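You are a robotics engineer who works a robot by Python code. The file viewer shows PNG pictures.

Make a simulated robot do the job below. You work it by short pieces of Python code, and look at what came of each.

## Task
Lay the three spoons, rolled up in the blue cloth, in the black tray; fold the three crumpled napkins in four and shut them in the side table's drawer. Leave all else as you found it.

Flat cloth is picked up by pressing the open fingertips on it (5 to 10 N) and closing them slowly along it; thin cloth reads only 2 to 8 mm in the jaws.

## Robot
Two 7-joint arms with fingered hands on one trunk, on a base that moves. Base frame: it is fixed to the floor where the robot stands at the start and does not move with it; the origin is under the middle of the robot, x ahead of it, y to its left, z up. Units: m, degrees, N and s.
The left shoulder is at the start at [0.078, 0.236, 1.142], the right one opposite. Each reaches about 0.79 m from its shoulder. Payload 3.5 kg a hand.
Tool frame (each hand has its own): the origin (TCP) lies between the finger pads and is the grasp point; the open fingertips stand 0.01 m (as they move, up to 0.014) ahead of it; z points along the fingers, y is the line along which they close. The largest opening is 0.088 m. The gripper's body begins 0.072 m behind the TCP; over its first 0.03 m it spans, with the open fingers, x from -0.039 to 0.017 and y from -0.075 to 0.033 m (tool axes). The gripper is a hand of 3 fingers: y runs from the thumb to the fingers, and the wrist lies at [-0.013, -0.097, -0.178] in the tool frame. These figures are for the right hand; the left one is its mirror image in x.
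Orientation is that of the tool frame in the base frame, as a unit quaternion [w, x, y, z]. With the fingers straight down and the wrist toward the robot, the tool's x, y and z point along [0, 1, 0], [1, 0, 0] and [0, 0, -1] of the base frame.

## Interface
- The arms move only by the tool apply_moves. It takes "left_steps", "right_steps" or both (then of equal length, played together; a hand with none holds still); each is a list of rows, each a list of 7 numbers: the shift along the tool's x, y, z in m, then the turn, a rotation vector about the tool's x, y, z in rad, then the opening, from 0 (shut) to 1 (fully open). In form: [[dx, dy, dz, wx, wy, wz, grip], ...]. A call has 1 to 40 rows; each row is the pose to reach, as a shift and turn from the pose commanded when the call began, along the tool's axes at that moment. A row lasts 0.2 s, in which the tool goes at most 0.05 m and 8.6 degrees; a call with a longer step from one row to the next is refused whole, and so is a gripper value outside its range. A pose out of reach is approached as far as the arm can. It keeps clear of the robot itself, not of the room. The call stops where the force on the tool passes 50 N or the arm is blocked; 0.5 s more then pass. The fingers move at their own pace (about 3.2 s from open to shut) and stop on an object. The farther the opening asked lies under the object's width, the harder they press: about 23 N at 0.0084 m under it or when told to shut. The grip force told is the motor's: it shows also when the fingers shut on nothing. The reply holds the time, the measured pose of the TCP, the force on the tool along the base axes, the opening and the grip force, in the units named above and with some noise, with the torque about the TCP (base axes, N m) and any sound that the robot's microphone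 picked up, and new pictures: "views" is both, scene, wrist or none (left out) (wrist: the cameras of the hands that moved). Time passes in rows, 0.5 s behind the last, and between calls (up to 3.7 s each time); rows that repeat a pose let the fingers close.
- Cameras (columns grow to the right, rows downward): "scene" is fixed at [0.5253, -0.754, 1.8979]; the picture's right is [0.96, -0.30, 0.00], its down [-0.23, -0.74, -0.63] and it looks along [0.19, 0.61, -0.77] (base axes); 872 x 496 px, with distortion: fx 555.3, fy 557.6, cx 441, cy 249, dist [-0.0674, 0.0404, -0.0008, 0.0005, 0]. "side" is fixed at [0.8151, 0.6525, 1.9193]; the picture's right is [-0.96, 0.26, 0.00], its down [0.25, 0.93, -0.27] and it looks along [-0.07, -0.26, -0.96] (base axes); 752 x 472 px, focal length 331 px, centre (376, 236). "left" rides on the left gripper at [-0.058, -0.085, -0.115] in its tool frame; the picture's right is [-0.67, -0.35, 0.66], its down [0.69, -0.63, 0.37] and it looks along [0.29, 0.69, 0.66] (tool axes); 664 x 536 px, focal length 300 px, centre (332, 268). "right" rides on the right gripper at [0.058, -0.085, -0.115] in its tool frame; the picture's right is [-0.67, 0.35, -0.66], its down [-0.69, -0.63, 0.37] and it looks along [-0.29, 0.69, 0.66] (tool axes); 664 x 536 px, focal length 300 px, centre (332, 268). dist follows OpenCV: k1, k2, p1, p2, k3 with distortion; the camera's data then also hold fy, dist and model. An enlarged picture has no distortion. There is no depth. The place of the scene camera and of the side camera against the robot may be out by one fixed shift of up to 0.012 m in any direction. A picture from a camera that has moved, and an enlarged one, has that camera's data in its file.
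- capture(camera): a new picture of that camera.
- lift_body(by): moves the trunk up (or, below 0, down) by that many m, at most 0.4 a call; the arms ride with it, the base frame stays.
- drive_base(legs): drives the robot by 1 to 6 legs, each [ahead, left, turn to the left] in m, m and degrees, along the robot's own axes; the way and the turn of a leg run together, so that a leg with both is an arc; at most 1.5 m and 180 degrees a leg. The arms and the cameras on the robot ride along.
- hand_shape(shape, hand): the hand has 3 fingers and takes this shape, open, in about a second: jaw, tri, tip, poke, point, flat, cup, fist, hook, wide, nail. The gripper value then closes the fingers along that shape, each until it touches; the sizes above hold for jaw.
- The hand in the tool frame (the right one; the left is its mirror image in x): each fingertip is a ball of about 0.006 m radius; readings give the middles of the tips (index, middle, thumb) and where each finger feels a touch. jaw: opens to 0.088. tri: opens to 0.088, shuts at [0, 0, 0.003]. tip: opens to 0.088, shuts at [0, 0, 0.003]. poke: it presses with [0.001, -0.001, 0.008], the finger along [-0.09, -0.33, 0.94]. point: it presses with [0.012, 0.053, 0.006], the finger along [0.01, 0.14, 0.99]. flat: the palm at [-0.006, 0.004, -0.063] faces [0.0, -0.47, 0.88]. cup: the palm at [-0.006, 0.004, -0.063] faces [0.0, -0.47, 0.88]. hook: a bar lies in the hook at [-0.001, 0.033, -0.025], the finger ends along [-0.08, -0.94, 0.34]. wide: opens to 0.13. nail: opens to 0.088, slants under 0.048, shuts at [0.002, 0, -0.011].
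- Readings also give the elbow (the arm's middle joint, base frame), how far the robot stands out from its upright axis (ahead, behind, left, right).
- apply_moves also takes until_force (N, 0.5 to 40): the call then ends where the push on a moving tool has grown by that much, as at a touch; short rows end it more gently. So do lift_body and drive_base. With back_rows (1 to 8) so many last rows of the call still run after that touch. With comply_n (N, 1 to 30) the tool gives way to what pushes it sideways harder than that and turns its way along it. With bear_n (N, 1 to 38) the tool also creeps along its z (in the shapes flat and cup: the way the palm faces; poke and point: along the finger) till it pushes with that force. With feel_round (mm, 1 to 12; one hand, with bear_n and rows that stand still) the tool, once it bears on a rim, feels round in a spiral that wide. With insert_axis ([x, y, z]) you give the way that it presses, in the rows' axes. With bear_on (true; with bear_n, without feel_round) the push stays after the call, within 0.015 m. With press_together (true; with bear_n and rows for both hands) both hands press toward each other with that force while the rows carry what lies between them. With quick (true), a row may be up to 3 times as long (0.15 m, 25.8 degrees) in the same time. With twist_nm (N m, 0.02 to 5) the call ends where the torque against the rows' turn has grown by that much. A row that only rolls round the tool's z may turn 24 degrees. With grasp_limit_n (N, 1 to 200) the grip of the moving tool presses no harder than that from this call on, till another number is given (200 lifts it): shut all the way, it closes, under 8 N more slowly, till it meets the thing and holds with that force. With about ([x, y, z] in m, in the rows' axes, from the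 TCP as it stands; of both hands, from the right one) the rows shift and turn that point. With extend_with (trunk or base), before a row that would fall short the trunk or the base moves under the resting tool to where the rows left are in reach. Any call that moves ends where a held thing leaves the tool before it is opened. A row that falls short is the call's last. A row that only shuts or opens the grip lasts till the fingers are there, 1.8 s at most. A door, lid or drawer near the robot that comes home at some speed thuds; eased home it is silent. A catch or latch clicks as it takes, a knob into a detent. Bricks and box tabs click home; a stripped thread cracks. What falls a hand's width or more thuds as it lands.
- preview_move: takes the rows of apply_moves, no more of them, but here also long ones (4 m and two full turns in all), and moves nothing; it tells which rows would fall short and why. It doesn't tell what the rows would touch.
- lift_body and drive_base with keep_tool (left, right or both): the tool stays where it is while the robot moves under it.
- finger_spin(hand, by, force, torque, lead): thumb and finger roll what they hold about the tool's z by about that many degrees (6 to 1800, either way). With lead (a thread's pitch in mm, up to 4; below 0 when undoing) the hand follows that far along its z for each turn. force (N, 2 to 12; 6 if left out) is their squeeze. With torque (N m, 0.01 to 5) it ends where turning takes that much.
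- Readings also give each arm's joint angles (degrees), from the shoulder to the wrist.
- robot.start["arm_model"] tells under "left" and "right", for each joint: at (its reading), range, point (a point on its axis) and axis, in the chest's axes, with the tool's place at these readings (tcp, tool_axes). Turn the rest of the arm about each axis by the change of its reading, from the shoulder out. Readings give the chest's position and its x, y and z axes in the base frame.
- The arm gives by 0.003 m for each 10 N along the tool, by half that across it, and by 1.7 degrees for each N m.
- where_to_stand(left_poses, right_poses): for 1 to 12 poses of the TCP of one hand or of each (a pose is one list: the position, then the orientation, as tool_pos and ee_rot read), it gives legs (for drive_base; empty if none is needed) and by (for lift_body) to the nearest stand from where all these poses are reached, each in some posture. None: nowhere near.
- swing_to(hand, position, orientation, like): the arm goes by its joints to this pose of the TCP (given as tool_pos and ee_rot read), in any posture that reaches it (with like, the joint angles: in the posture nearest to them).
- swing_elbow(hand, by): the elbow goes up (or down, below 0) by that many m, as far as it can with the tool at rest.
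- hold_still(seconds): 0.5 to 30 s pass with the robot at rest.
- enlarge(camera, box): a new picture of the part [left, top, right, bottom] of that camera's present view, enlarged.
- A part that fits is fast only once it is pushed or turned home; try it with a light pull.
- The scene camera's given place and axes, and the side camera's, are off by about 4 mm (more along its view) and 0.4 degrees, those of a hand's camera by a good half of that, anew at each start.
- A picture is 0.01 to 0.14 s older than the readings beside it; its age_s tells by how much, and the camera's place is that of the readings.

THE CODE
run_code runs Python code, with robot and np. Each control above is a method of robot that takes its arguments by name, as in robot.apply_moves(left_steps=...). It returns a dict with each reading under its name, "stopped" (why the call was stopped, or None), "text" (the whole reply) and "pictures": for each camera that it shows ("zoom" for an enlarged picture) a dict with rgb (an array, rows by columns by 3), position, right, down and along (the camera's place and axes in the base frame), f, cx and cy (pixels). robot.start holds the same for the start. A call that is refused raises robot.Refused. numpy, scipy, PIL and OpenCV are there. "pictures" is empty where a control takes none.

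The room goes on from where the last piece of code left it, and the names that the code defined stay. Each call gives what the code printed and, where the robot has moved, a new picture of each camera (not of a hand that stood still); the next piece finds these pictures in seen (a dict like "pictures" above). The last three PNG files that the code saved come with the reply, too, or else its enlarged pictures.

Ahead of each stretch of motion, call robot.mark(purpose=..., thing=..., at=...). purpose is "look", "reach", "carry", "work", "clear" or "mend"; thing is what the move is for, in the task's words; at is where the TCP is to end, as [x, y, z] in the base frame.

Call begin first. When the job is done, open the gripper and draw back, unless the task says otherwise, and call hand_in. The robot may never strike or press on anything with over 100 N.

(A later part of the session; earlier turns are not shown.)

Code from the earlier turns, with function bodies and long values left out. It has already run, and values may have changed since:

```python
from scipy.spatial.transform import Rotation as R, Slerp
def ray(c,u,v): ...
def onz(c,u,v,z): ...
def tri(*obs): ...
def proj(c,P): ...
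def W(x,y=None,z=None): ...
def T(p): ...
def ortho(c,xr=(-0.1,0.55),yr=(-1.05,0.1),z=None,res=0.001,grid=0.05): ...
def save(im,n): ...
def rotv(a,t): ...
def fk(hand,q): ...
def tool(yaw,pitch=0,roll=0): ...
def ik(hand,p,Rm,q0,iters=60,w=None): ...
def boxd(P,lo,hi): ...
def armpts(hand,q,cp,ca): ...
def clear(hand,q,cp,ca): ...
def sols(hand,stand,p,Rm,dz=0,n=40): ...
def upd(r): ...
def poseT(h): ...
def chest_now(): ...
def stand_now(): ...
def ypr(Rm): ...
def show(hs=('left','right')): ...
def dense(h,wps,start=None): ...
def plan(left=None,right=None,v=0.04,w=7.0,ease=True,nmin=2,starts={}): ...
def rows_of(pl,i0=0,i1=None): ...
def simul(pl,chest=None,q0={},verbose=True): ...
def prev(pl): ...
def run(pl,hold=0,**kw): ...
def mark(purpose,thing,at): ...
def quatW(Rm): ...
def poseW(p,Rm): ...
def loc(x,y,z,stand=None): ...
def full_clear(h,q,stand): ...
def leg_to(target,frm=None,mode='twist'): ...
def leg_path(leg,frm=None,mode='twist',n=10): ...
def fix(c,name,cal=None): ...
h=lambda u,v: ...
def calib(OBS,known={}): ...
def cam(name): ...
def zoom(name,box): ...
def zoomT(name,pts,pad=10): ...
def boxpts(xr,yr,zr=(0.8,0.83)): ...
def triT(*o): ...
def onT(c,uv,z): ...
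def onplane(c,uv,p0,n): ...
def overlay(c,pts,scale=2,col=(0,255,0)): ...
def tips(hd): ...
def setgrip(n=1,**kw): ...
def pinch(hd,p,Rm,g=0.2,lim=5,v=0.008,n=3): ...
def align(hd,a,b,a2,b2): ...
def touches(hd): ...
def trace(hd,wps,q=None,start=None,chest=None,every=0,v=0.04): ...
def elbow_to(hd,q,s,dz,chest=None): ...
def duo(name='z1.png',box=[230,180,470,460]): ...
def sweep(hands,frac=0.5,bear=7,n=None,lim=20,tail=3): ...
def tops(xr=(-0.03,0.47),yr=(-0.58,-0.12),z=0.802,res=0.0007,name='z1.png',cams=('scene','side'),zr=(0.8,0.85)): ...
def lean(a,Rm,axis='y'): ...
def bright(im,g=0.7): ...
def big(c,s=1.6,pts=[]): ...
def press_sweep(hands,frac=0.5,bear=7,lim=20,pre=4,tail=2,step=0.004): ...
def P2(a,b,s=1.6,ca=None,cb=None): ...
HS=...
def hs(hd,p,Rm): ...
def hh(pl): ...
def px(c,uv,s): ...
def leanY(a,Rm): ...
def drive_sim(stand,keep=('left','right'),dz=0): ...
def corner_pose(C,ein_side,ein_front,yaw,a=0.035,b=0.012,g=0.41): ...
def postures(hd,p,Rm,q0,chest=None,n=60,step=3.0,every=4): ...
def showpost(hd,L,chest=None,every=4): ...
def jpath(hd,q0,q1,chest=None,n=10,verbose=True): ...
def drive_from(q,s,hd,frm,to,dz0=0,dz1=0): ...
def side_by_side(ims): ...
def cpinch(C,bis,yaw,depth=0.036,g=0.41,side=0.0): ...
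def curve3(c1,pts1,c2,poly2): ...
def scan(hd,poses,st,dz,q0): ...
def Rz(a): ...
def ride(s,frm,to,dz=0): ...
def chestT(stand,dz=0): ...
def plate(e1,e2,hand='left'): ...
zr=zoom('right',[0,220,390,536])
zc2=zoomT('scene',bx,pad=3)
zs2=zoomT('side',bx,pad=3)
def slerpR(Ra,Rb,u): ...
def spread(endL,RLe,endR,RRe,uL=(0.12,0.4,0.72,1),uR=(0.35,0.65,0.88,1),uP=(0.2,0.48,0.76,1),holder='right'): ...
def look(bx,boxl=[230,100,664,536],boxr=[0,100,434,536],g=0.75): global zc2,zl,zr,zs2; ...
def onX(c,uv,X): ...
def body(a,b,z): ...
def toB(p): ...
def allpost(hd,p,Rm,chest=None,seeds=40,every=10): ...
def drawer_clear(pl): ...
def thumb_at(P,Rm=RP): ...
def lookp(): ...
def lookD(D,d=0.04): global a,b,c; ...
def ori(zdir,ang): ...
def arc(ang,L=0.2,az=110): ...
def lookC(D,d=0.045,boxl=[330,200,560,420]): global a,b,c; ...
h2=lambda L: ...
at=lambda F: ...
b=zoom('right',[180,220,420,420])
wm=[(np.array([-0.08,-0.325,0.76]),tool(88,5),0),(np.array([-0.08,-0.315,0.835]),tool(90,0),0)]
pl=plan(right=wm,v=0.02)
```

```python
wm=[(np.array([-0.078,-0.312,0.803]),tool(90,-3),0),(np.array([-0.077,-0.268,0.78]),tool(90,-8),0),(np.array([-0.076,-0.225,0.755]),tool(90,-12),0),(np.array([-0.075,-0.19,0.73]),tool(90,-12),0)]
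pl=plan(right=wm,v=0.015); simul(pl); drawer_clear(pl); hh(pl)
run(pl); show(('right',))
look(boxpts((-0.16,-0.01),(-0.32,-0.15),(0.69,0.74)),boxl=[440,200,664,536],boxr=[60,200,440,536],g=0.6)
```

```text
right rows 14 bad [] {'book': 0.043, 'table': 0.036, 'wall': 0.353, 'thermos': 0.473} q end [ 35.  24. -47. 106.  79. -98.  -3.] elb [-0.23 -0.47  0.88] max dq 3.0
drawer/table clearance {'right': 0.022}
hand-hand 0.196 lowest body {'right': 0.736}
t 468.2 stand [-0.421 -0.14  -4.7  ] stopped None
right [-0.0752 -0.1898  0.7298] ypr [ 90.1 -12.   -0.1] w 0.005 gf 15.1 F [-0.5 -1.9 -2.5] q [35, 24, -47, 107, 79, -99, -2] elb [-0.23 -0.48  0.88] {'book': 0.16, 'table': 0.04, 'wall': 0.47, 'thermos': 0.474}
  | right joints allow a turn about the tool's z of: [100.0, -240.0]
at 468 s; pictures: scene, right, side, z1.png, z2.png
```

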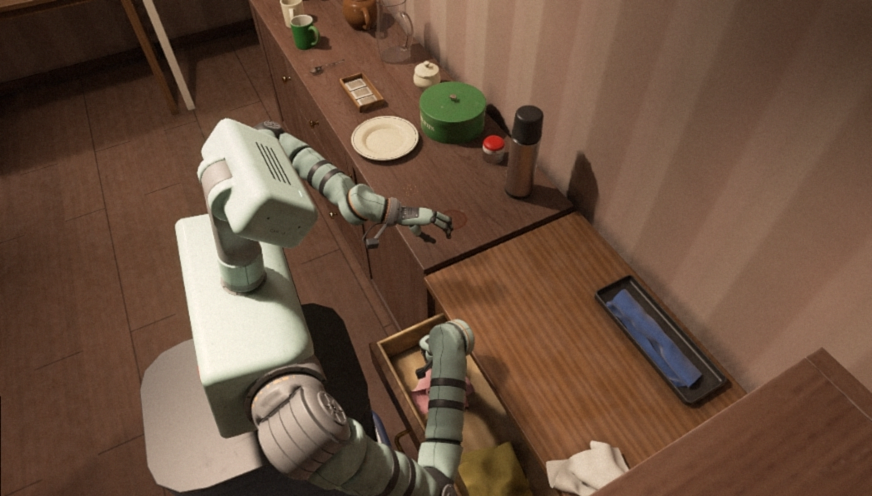

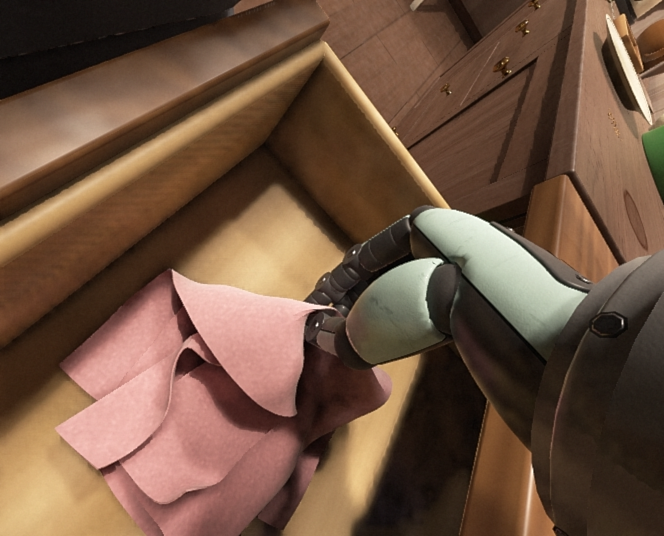

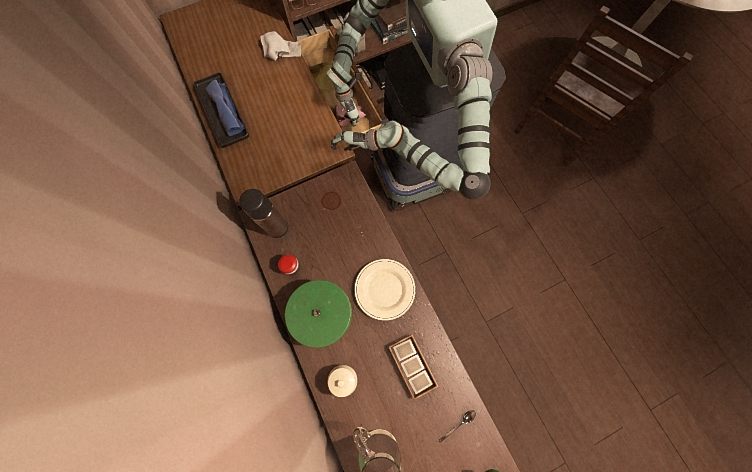

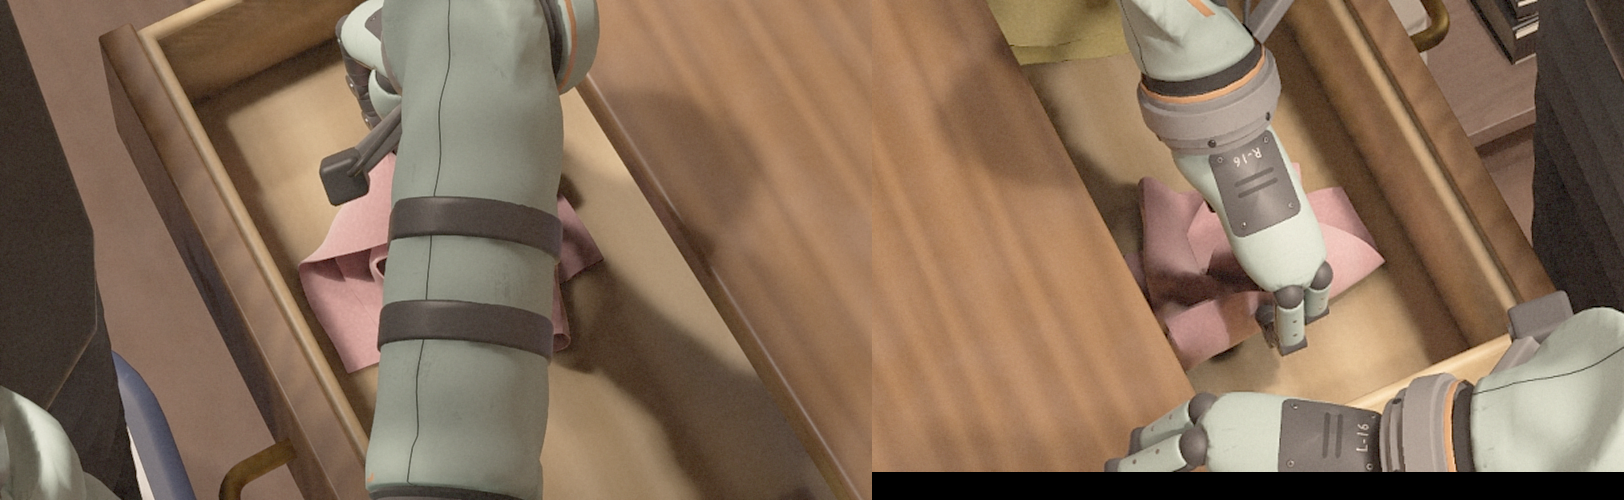

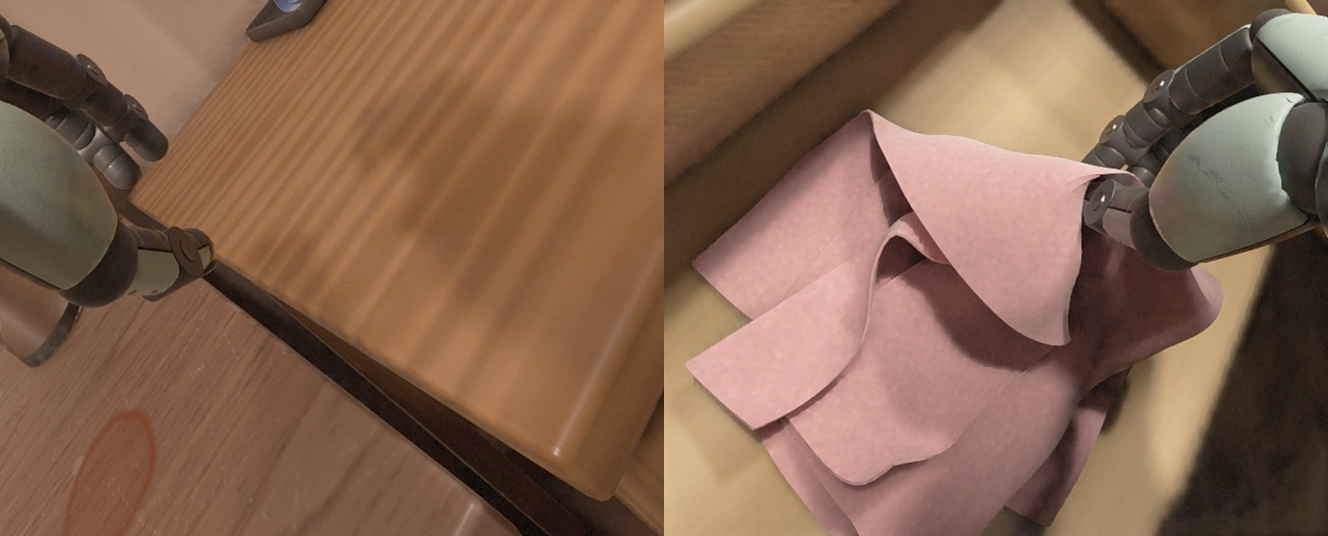

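```python
HP=np.array([0.085,-0.20,0.975])
for yaw,pit in ((0,-20),(10,-15),(-10,-10)):
    wr=[(np.array([-0.078,-0.20,0.83]),tool(90,-5),0),(np.array([-0.06,-0.20,0.94]),tool(75,-5),0),(np.array([0.03,-0.20,0.975]),tool(40,-10),0),(HP,tool(yaw,pit),0)]
    q_,s_=trace('right',wr,every=0)
    trace('right',[(HP,lean(-15,tool(90,0)),0)],q=q_,start=s_)
for yw,ln in ((-90,45),(-70,45),(-80,30)):
    Rl=lean(ln,tool(yw,0))
    q_,s_=trace('left',[(HP+[-0.08,0.02,0.01],Rl,0.3),(HP+[-0.04,0,-0.025],Rl,0.3)])
    q_,s_=trace('left',[(HP+[-0.04,0,-0.0],lean(10,tool(-100,0)),0),(np.array([-0.115,-0.17,0.95]),lean(10,tool(-100,0)),0),(np.array([-0.115,-0.17,0.80]),lean(10,tool(-100,0)),0),(np.array([-0.115,-0.36,0.71]),lean(10,tool(-100,0)),0)],q=q_,start=s_)
```

```text
right book 0.115 elbow-table 0.126 bad 0 q [  85.   33.  -55.   91.  107. -120.  106.] elb [-0.08 -0.46  1.11]
right book 0.164 elbow-table 0.2 bad 0 q [  73.   23.  -29.   69.  131. -122.    4.] elb [-0.09 -0.43  1.04]
right book 0.115 elbow-table 0.126 bad 0 q [  81.   33.  -51.   96.  100. -117.   95.] elb [-0.08 -0.47  1.09]
right book 0.16 elbow-table 0.201 bad 0 q [  74.   24.  -30.   69.  132. -121.    3.] elb [-0.09 -0.44  1.04]
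right book 0.115 elbow-table 0.126 bad 0 q [  85.   34.  -57.   99.   99. -123.  123.] elb [-0.08 -0.46  1.11]
right book 0.15 elbow-table 0.201 bad 0 q [  74.   24.  -31.   69.  132. -120.    3.] elb [-0.09 -0.44  1.05]
left book 0.48 elbow-table 0.201 bad 6 q [ 72.  40. -64. 123.  51. -77.  22.] elb [-0.05  0.18  1.05]
left book 0.32 elbow-table 0.107 bad 0 q [ 61.   2. -80.  80.  58. -55.  10.] elb [-0.11  0.02  0.94]
left book 0.478 elbow-table 0.162 bad 5 q [ 64.  36. -62. 126.  34. -85.  43.] elb [-0.07  0.18  1.01]
left book 0.32 elbow-table 0.107 bad 0 q [ 61.   2. -80.  80.  58. -56.   9.] elb [-0.12  0.02  0.94]
left book 0.481 elbow-table 0.221 bad 4 q [ 77.  42. -65. 120.  61. -73.  34.] elb [-0.05  0.18  1.08]
left book 0.32 elbow-table 0.108 bad 0 q [ 64.   3. -83.  80.  58. -53.  12.] elb [-0.11  0.01  0.95]
at 468 s; pictures: none, as the robot has not moved
```

```python
wr=[(np.array([-0.078,-0.20,0.83]),tool(90,-5),0),(np.array([-0.06,-0.21,0.94]),tool(75,-5),0),(np.array([0.03,-0.21,0.975]),tool(40,-10),0),(HP,tool(5,-15),0)]
pL,RL=poseT('left'); Rl=lean(42,tool(-80,0))
wl=[(pL+[0.015,-0.005,0.012],slerpR(RL,Rl,0.2),0.3),(np.array([0.06,-0.04,0.945]),slerpR(RL,Rl,0.5),0.3),(np.array([0.04,-0.08,0.97]),slerpR(RL,Rl,0.8),0.3),(np.array([0.02,-0.12,0.985]),Rl,0.3)]
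pl=plan(left=wl,right=wr,v=[0.025,0.035,0.035,0.03]); simul(pl); hh(pl); drawer_clear(pl); trace('left',wl,every=2)
```

```text
left rows 19 bad [] {'book': 0.56, 'table': 0.119, 'wall': 0.435, 'thermos': 0.298} q end [ 79.  61. -70. 140.  49. -71.  42.] elb [-0.08  0.26  1.13] max dq 6.0
right rows 19 bad [] {'book': 0.106, 'table': 0.037, 'wall': 0.356, 'thermos': 0.367} q end [  83.   34.  -53.   96.  101. -118.  101.] elb [-0.08 -0.47  1.1 ] max dq 10.0
hand-hand 0.031 lowest body {'left': 0.897, 'right': 0.736}
drawer/table clearance {'left': 0.097, 'right': 0.021}
    0 [ 29.  73. -43. 137.  10. -51.  88.] [-0.22  0.36  1.04] 0.687
    2 [ 35.  76. -47. 135.  13. -47.  81.] [-0.21  0.36  1.06] 0.693
    4 [ 46.  76. -54. 136.  20. -48.  69.] [-0.18  0.35  1.08] 0.673
    6 [ 58.  73. -60. 137.  29. -54.  58.] [-0.15  0.33  1.09] 0.636
    8 [ 68.  70. -65. 139.  38. -60.  48.] [-0.12  0.31  1.11] 0.608
    10 [ 77.  63. -69. 140.  47. -69.  43.] [-0.09  0.27  1.13] 0.569
left book 0.56 elbow-table 0.221 bad 0 q [ 80.  61. -70. 140.  49. -71.  42.] elb [-0.08  0.26  1.13]
at 468 s; pictures: none, as the robot has not moved
```

```python
HP=np.array([0.115,-0.20,0.975])
wr[2]=(np.array([0.045,-0.21,0.975]),tool(40,-10),0); wr[3]=(HP,tool(5,-15),0)
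wl=[(pL+[0.02,-0.005,0.012],slerpR(RL,Rl,0.2),0.3),(np.array([0.075,-0.035,0.945]),slerpR(RL,Rl,0.5),0.3),(np.array([0.06,-0.075,0.97]),slerpR(RL,Rl,0.8),0.3),(np.array([0.045,-0.12,0.985]),Rl,0.3)]
pl=plan(left=wl,right=wr,v=[0.025,0.035,0.035,0.03]); simul(pl); hh(pl)
mark('mend','pink napkin',HP)
run(pl); show()
PB=boxpts((0.03,0.19),(-0.28,-0.12),(0.84,0.99))
look(PB,boxl=[300,180,664,536],boxr=[100,220,440,536],g=0.7)
```

```text
left rows 19 bad [] {'book': 0.56, 'table': 0.119, 'wall': 0.424, 'thermos': 0.293} q end [ 81.  62. -72. 135.  49. -65.  38.] elb [-0.08  0.26  1.14] max dq 6.0
right rows 19 bad [] {'book': 0.106, 'table': 0.037, 'wall': 0.326, 'thermos': 0.349} q end [  83.   31.  -51.   87.   98. -117.   94.] elb [-0.08 -0.45  1.09] max dq 10.0
hand-hand 0.035 lowest body {'left': 0.897, 'right': 0.736}
t 472.5 stand [-0.421 -0.14  -4.7  ] stopped None
left [ 0.0452 -0.1204  0.9859] ypr [-82.6   6.7  41.6] w 0.0274 gf 0.0 F [-0.3 -1.8 -3.1] q [80, 62, -70, 136, 50, -66, 38] elb [-0.08  0.26  1.14] {'book': 0.561, 'table': 0.202, 'wall': 0.457, 'thermos': 0.362}
right [ 0.1152 -0.2008  0.9756] ypr [  4.8 -15.1  -0. ] w 0.005 gf 15.1 F [-1.4 -0.6 -2. ] q [83, 31, -51, 88, 99, -118, 96] elb [-0.08 -0.45  1.1 ] {'book': 0.183, 'table': 0.223, 'wall': 0.329, 'thermos': 0.35}
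  | left joints allow a turn about the tool's z of: [160.0, -130.0]
  | right joints allow a turn about the tool's z of: [80.0, -110.0]
at 473 s; pictures: scene, right, left, side, z1.png, z2.png
```

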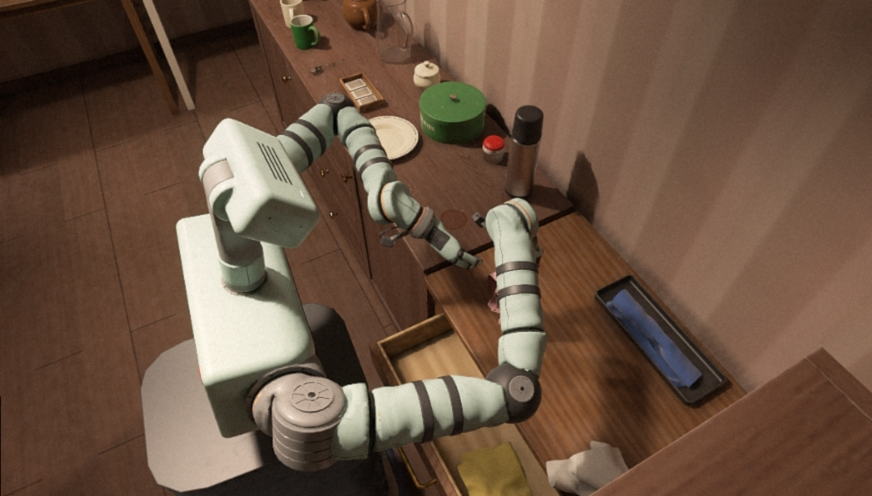

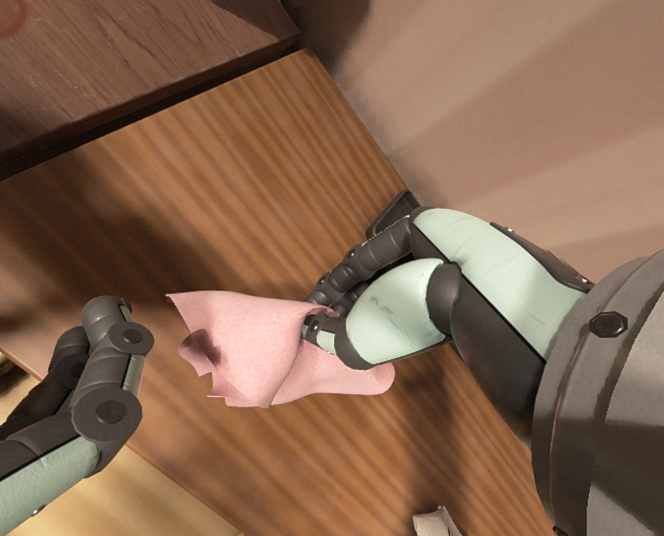

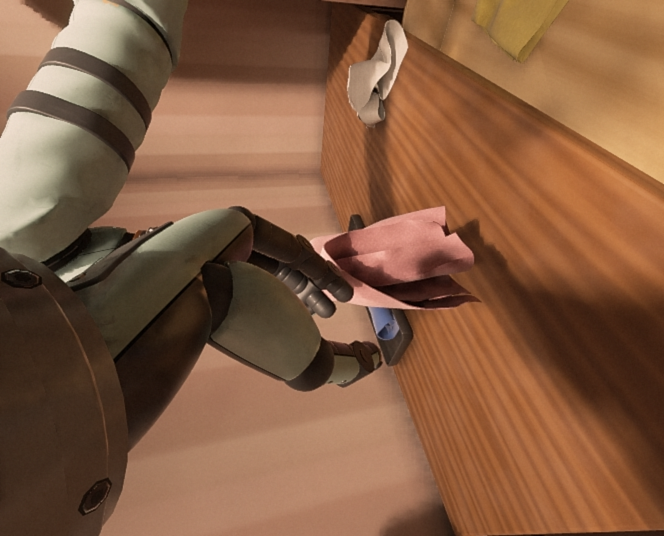

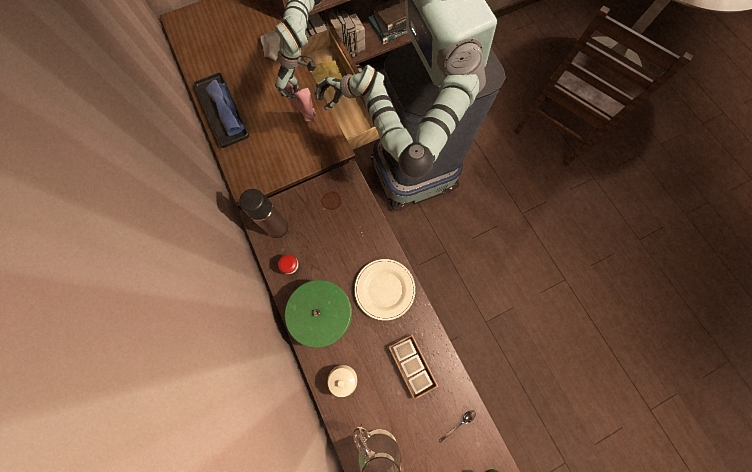

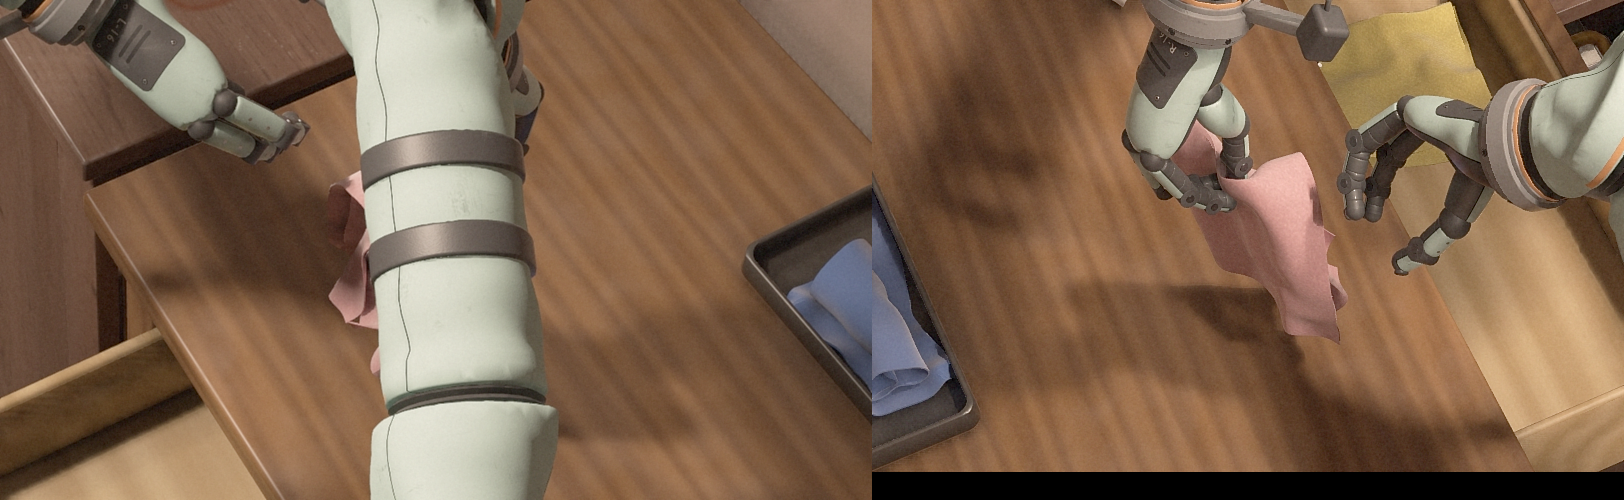

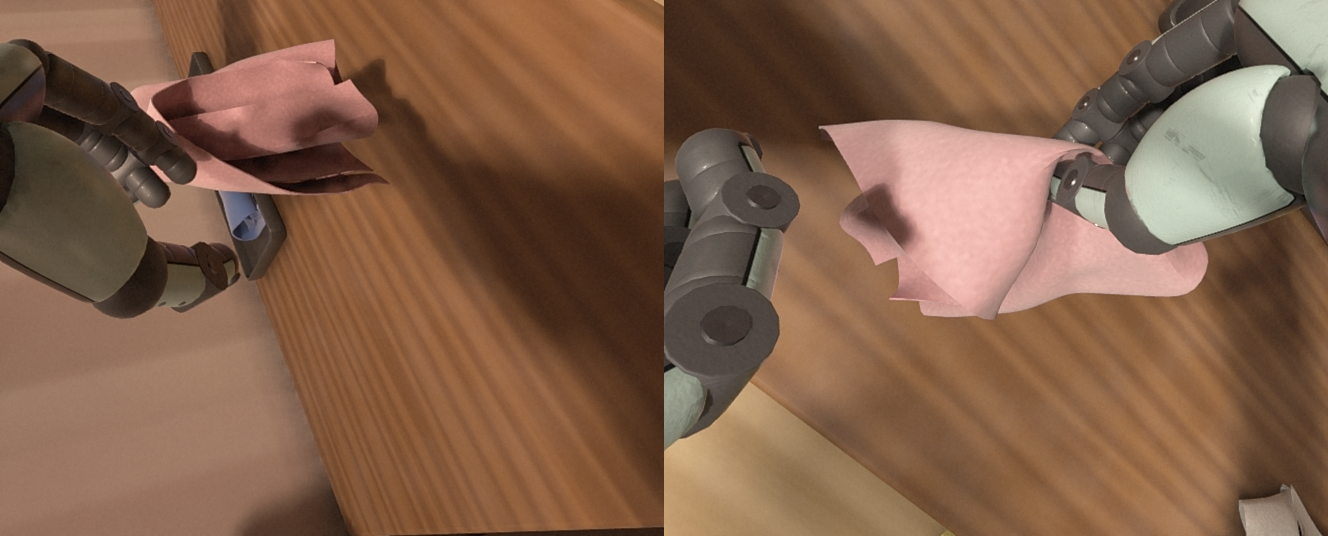

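```python
show()
```

```text
t 472.5 stand [-0.421 -0.14  -4.7  ] stopped None
left [ 0.0452 -0.1204  0.9859] ypr [-82.6   6.7  41.6] w 0.0274 gf 0.0 F [-0.3 -1.8 -3.1] q [80, 62, -70, 136, 50, -66, 38] elb [-0.08  0.26  1.14] {'book': 0.561, 'table': 0.202, 'wall': 0.457, 'thermos': 0.362}
right [ 0.1152 -0.2008  0.9756] ypr [  4.8 -15.1  -0. ] w 0.005 gf 15.1 F [-1.4 -0.6 -2. ] q [83, 31, -51, 88, 99, -118, 96] elb [-0.08 -0.45  1.1 ] {'book': 0.183, 'table': 0.223, 'wall': 0.329, 'thermos': 0.35}
  | left joints allow a turn about the tool's z of: [160.0, -130.0]
  | right joints allow a turn about the tool's z of: [80.0, -110.0]
at 473 s; pictures: none, as the robot has not moved
```

```python
HP=poseT('right')[0]
look(boxpts((0.02,0.2),(-0.3,-0.1),(0.82,1.0)),boxl=[0,0,664,536],boxr=[0,0,664,536])
save(side_by_side([cam('scene')['rgb'],cam('side')['rgb']]),'z3.png')
print(tips('right'),tips('left'))
```

```text
[array([ 0.1206, -0.1957,  0.9705]), array([ 0.1218, -0.2091,  0.9721]), array([ 0.1109, -0.2016,  0.9762])] [array([ 0.046 , -0.1409,  0.9834]), array([ 0.057 , -0.1378,  0.9918]), array([ 0.0443, -0.1005,  0.9825])]
at 473 s; pictures: z1.png, z2.png, z3.png
```

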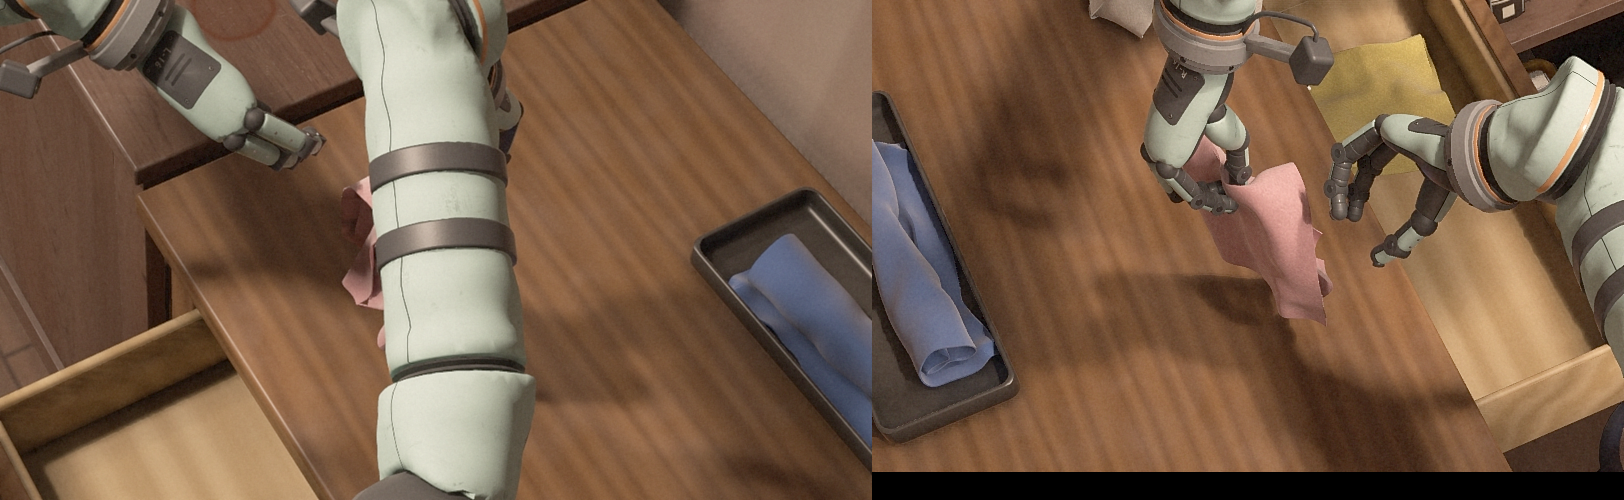

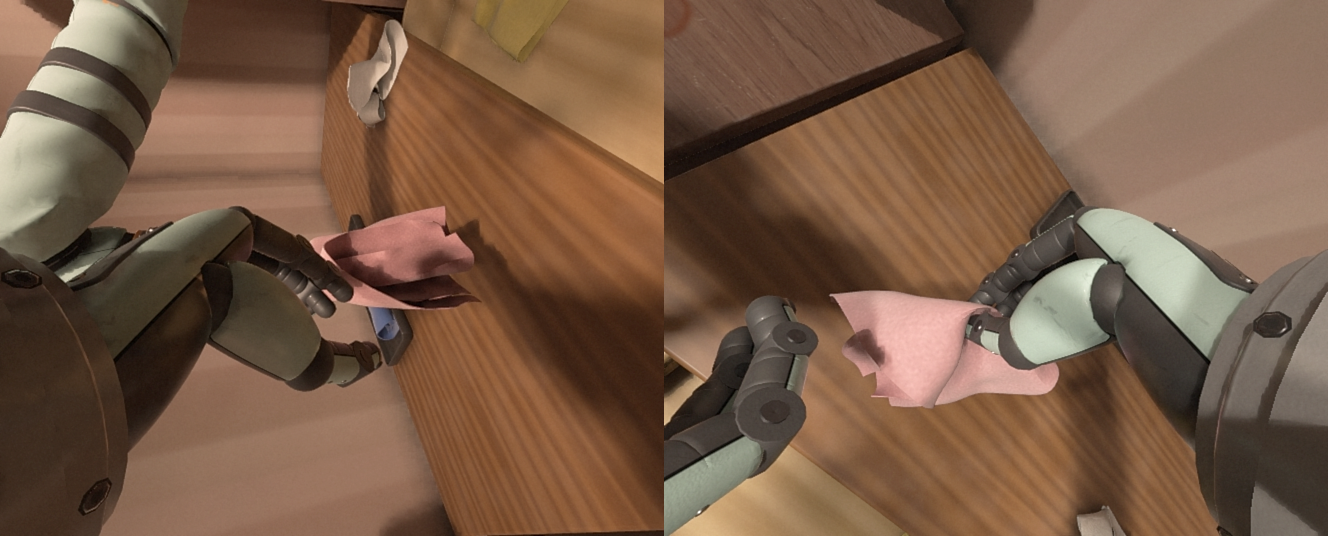

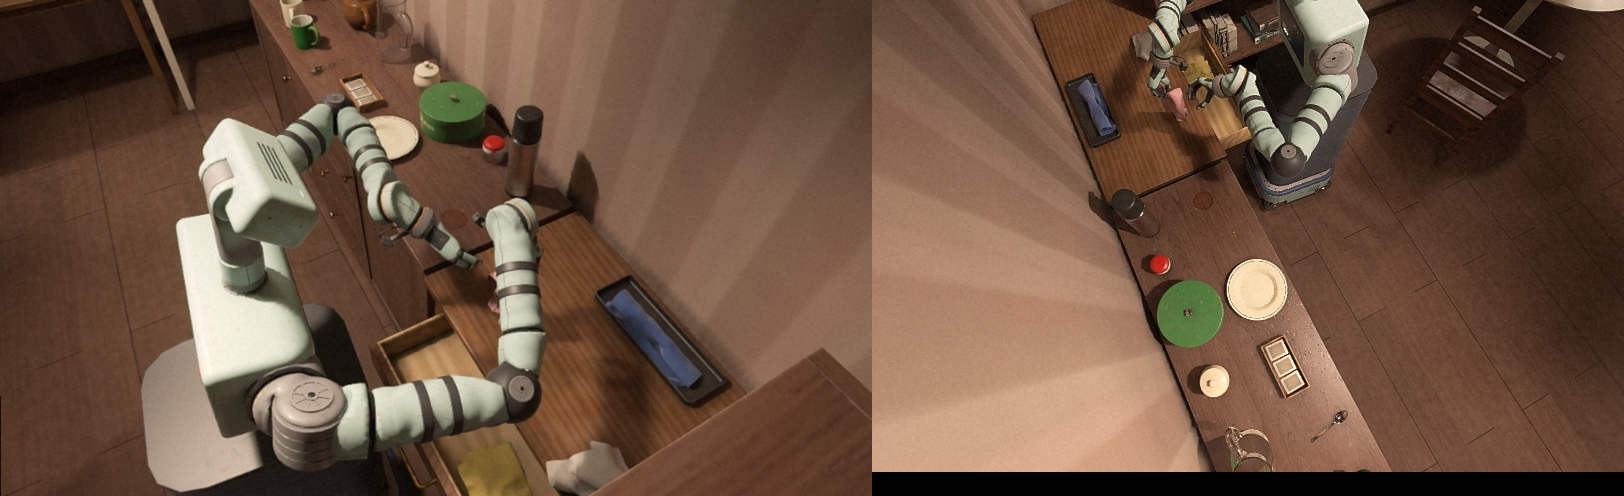

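```python
bx=boxpts((0.04,0.15),(-0.26,-0.15),(0.84,0.99))
zs2=zoomT('side',bx,pad=0); zc2=zoomT('scene',bx,pad=0); zl=zoom('left',[280,160,500,340]); zr=zoom('right',[140,230,420,460])
save(side_by_side([bright(zs2['rgb'],0.8),bright(zc2['rgb'],0.7)]),'z1.png')
save(side_by_side([bright(zl['rgb'],0.7),bright(zr['rgb'],0.9)]),'z2.png')
print(zs2['rgb'].shape,zc2['rgb'].shape,zl['rgb'].shape,zr['rgb'].shape)
print(T(zl['position']),T(zr['position']),T(zs2['position']))
```

```text
(472, 752, 3) (500, 872, 3) (536, 664, 3) (536, 664, 3)
[-0.085 -0.045  1.023] [ 0.0574 -0.1482  1.1083] [0.21   0.6018 1.9172]
at 473 s; pictures: z1.png, z2.png
```

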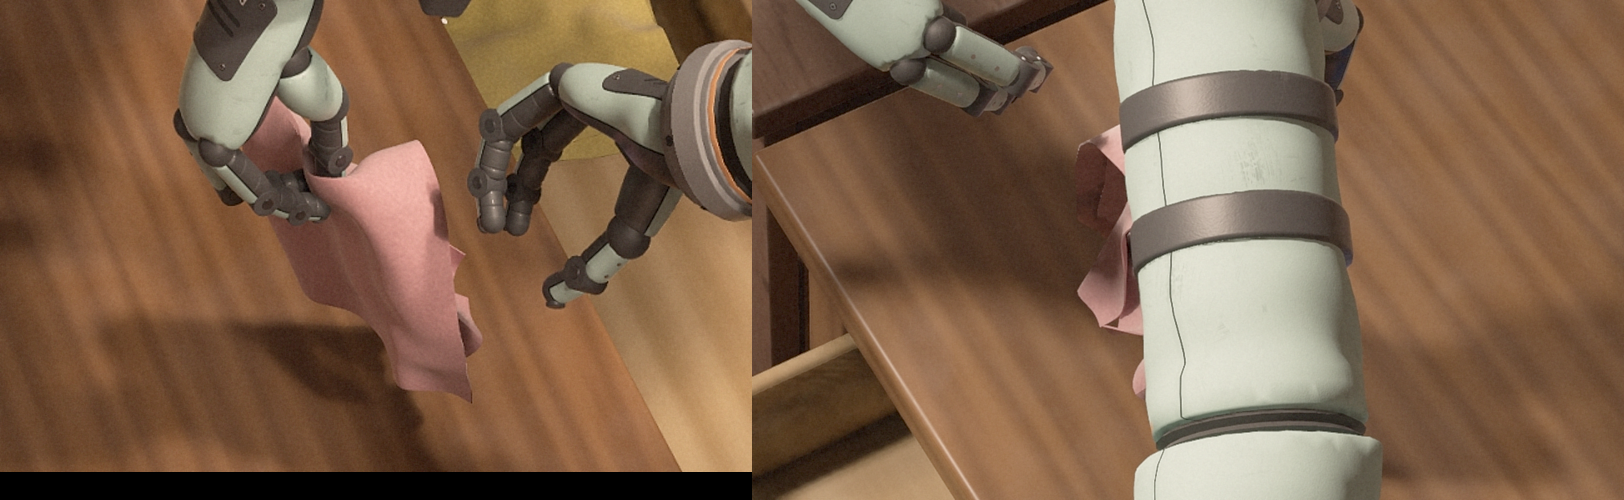

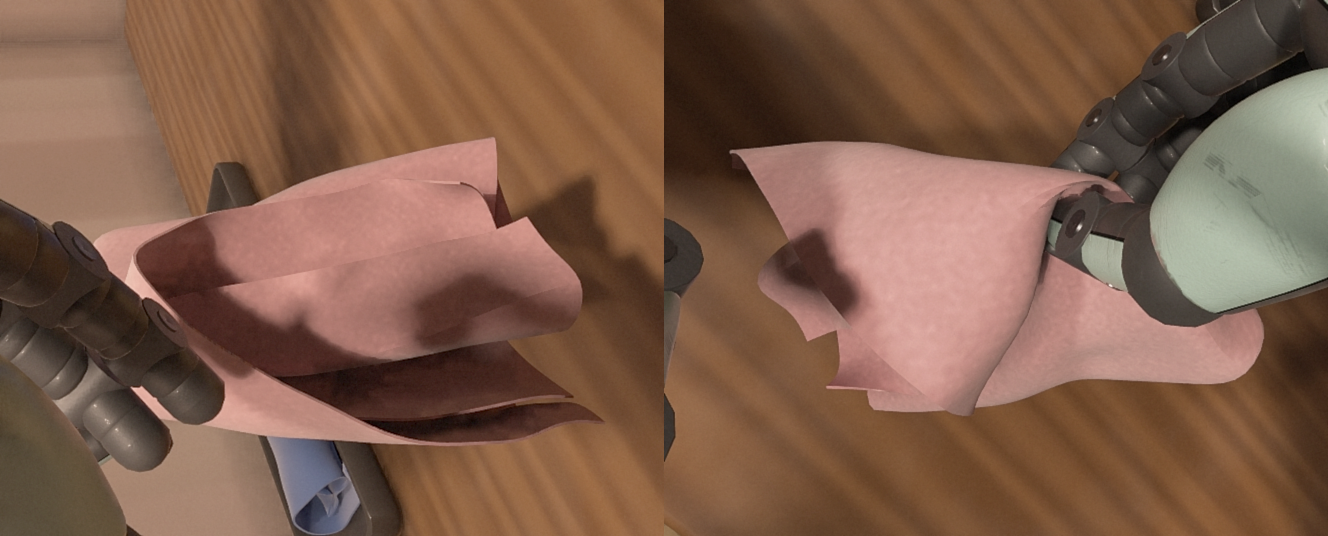

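```python
P={}
P['apex']=triT((zs2,419,141),(zr,301,414),(zl,135,262))
P['o+']=triT((zs2,471,403),(zr,66,152),(zl,602,420))
P['o-']=triT((zs2,466,254),(zr,163,388),(zl,465,183))
P['i-']=triT((zs2,468,297),(zr,144,340),(zl,528,218))
for k,(p,e) in P.items(): print(k,p.round(4),np.round(e,4),'d',np.linalg.norm(p-HP).round(3))
e1=curve3(zl,[(150,295),(200,335),(280,382),(360,425),(440,445),(530,435)],zr,[(301,414),(255,396),(220,365),(185,325),(150,280),(115,228),(85,180),(66,152)])
print(e1.round(3))
e2=curve3(zs2,[(425,152),(435,185),(441,220),(450,265),(458,320),(466,370)],zr,[(301,414),(255,396),(220,365),(185,325),(150,280),(115,228),(85,180),(66,152)])
print(e2.round(3))
# ridge
e3=curve3(zs2,[(400,146),(380,155),(360,167),(340,177),(315,177)],zr,[(308,412),(320,380),(345,335),(368,290),(380,240),(385,205),(400,185),(430,180)])
print(e3.round(3))
print(HS)
```

```text
apex [ 0.0692 -0.2022  0.979 ] [0.0024 0.0031 0.0022] d 0.046
o+ [ 0.0875 -0.1433  0.8694] [0.0003 0.0028 0.0027] d 0.124
o- [ 0.0591 -0.208   0.8872] [0.0007 0.0006 0.0004] d 0.105
i- [ 0.0654 -0.1983  0.8703] [0.0004 0.0007 0.0003] d 0.117
[[ 0.067 -0.186  0.978]
 [ 0.07  -0.174  0.969]
 [ 0.074 -0.161  0.952]
 [ 0.079 -0.149  0.935]
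 [ 0.083 -0.143  0.916]
 [ 0.086 -0.144  0.89 ]]
[[ 0.067 -0.195  0.978]
 [ 0.068 -0.186  0.967]
 [ 0.071 -0.182  0.949]
 [ 0.075 -0.169  0.934]
 [ 0.08  -0.158  0.911]
 [ 0.085 -0.144  0.893]]
[[ 0.075 -0.21   0.97 ]
 [ 0.085 -0.205  0.975]
 [ 0.096 -0.201  0.977]
 [ 0.108 -0.188  0.992]
 [ 0.117 -0.194  0.988]]
[((0, -0.02, -0.085), 0.03), ((0, 0.025, -0.07), 0.022), ((0, 0.04, -0.035), 0.02), ((0.005, -0.035, -0.06), 0.022), ((0, -0.035, -0.025), 0.014), ((-0.005, -0.06, -0.125), 0.04), ((0.058, -0.085, -0.115), 0.022), ((-0.013, -0.097, -0.178), 0.05), ((0, 0, -0.002), 0.015)]
at 473 s; pictures: none, as the robot has not moved
```

```python
def hh1(pL,RL,pR,RR,skip_tip=True):
    A=hs('left',np.array(pL),RL);B=hs('right',np.array(pR),RR)
    d=np.linalg.norm(A[0][:,None]-B[0][None],axis=2)-A[1][:,None]-B[1][None]
    if skip_tip: d[8,8]=9
    i=np.unravel_index(d.argmin(),d.shape); return round(float(d.min()),3),tuple(int(x) for x in i)
pR,RR=poseT('right')
G=np.array([0.079,-0.198,0.966])
for yaw in (-70,-80,-90,-100):
  for ly in (-15,0,15):
    print(yaw,ly,[(a,hh1(G,lean(a,leanY(ly,tool(yaw,0))),pR,RR)) for a in (20,25,30,35,40)])
print()
for z in (0.712,0.73):
  for aL,aR in ((10,-15),(15,-15),(20,-15),(25,-15),(20,-20),(25,-20)):
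    pl={'left':(np.array([[-0.108,-0.36,z]]),R.from_matrix([lean(aL,tool(-97,0))]),[0]),'right':(np.array([[-0.070,-0.36,z]]),R.from_matrix([lean(aR,tool(90,0))]),[0])}
    print(z,aL,aR,hh1(pl['left'][0][0],pl['left'][1][0].as_matrix(),pl['right'][0][0],pl['right'][1][0].as_matrix()),'camL',hs('left',pl['left'][0][0],pl['left'][1][0].as_matrix())[0][6].round(3),end=' '); drawer_clear(pl)
```

```text
-70 -15 [(20, (-0.009, (5, 6))), (25, (0.001, (5, 6))), (30, (0.01, (2, 4))), (35, (0.011, (2, 4))), (40, (0.011, (2, 4)))]
-70 0 [(20, (-0.013, (5, 6))), (25, (-0.003, (5, 6))), (30, (0.002, (2, 4))), (35, (0.004, (2, 4))), (40, (0.005, (2, 4)))]
-70 15 [(20, (-0.009, (2, 4))), (25, (-0.007, (2, 4))), (30, (-0.005, (2, 4))), (35, (-0.002, (2, 4))), (40, (0.001, (2, 4)))]
-80 -15 [(20, (-0.019, (5, 6))), (25, (-0.009, (5, 6))), (30, (0.002, (5, 6))), (35, (0.013, (5, 6))), (40, (0.014, (8, 4)))]
-80 0 [(20, (-0.022, (5, 6))), (25, (-0.012, (5, 6))), (30, (-0.002, (5, 6))), (35, (0.009, (2, 4))), (40, (0.011, (2, 4)))]
-80 15 [(20, (-0.004, (2, 4))), (25, (-0.002, (2, 4))), (30, (0.001, (2, 4))), (35, (0.003, (2, 4))), (40, (0.006, (2, 4)))]
-90 -15 [(20, (-0.027, (5, 6))), (25, (-0.018, (5, 6))), (30, (-0.007, (5, 6))), (35, (0.003, (5, 6))), (40, (0.014, (8, 4)))]
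-90 0 [(20, (-0.031, (5, 6))), (25, (-0.022, (5, 6))), (30, (-0.012, (5, 6))), (35, (-0.001, (5, 6))), (40, (0.01, (5, 6)))]
-90 15 [(20, (-0.003, (5, 6))), (25, (0.001, (5, 6))), (30, (0.006, (2, 4))), (35, (0.009, (2, 4))), (40, (0.012, (2, 4)))]
-100 -15 [(20, (-0.031, (5, 6))), (25, (-0.024, (5, 6))), (30, (-0.015, (5, 6))), (35, (-0.005, (5, 6))), (40, (0.006, (5, 6)))]
-100 0 [(20, (-0.039, (5, 6))), (25, (-0.032, (5, 6))), (30, (-0.022, (5, 6))), (35, (-0.012, (5, 6))), (40, (-0.001, (5, 6)))]
-100 15 [(20, (-0.008, (5, 6))), (25, (-0.006, (5, 6))), (30, (-0.001, (5, 6))), (35, (0.005, (5, 6))), (40, (0.011, (5, 6)))]

0.712 10 -15 (0.014, (4, 2)) camL [-0.174 -0.269  0.817] drawer/table clearance {'left': 0.017, 'right': 0.005}
0.712 15 -15 (0.016, (4, 2)) camL [-0.183 -0.269  0.811] drawer/table clearance {'left': 0.011, 'right': 0.005}
0.712 20 -15 (0.019, (4, 2)) camL [-0.192 -0.269  0.804] drawer/table clearance {'left': 0.005, 'right': 0.005}
0.712 25 -15 (0.021, (4, 2)) camL [-0.199 -0.269  0.796] drawer/table clearance {'left': -0.002, 'right': 0.005}
0.712 20 -20 (0.021, (4, 2)) camL [-0.192 -0.269  0.804] drawer/table clearance {'left': 0.005, 'right': -0.004}
0.712 25 -20 (0.024, (4, 2)) camL [-0.199 -0.269  0.796] drawer/table clearance {'left': -0.002, 'right': -0.004}
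0.73 10 -15 (0.014, (4, 2)) camL [-0.174 -0.269  0.835] drawer/table clearance {'left': 0.022, 'right': 0.019}
0.73 15 -15 (0.016, (4, 2)) camL [-0.183 -0.269  0.829] drawer/table clearance {'left': 0.019, 'right': 0.019}
0.73 20 -15 (0.019, (4, 2)) camL [-0.192 -0.269  0.822] drawer/table clearance {'left': 0.014, 'right': 0.019}
0.73 25 -15 (0.021, (4, 2)) camL [-0.199 -0.269  0.814] drawer/table clearance {'left': 0.008, 'right': 0.019}
0.73 20 -20 (0.021, (4, 2)) camL [-0.192 -0.269  0.822] drawer/table clearance {'left': 0.014, 'right': 0.011}
0.73 25 -20 (0.024, (4, 2)) camL [-0.199 -0.269  0.814] drawer/table clearance {'left': 0.008, 'right': 0.011}
at 473 s; pictures: none, as the robot has not moved
```

```python
Rg=lean(37,leanY(-5,tool(-80,0)))
pre=G-Rg[:,2]*0.034
print(pre)
pl=plan(left=[((0.042,-0.15,0.998),slerpR(Rl,Rg,0.4),0.45),(pre,Rg,0.58)],v=0.02,w=4)
hh(pl); simul(pl)
mark('mend','pink napkin: take the curled end of its fold',G)
run(pl); show()
bx=boxpts((0.04,0.14),(-0.25,-0.15),(0.90,1.0))
zs2=zoomT('side',bx,pad=0); zl=zoom('left',[280,200,520,420]); zr=zoom('right',[140,230,420,460]); zc2=zoomT('scene',bx,pad=0)
pts=[G,P['apex'][0]]+tips('left')
save(side_by_side([bright(overlay(zs2,pts,1),0.8),bright(overlay(zc2,pts,1),0.7)]),'z1.png')
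save(side_by_side([bright(overlay(zl,pts,1),0.7),bright(overlay(zr,pts,1),0.9)]),'z2.png')
```

```text
[ 0.0586 -0.201   0.9931]
hand-hand 0.005 lowest body {'left': 0.986}
left rows 6 bad [] {'book': 0.472, 'table': 0.2, 'wall': 0.436, 'thermos': 0.317} q end [ 91.  43. -73. 120.  63. -77.  43.] elb [-0.03  0.17  1.15] max dq 4.0
t 474.7 stand [-0.421 -0.14  -4.7  ] stopped None
left [ 0.0587 -0.2013  0.9924] ypr [-79.2   2.2  37.1] w 0.05 gf 0.0 F [-2.4 -2.1 -1.1] q [92, 44, -73, 121, 63, -76, 44] elb [-0.03  0.17  1.15] {'book': 0.473, 'table': 0.216, 'wall': 0.439, 'thermos': 0.319}
right [ 0.1151 -0.2011  0.9749] ypr [  5.1 -15.   -0.1] w 0.005 gf 15.1 F [ 0.   0.6 -3. ] q [83, 31, -52, 89, 98, -118, 96] elb [-0.08 -0.45  1.1 ] {'book': 0.182, 'table': 0.222, 'wall': 0.329, 'thermos': 0.351}
  | left joints allow a turn about the tool's z of: [40.0, -120.0]
at 475 s; pictures: scene, left, side, z1.png, z2.png
```

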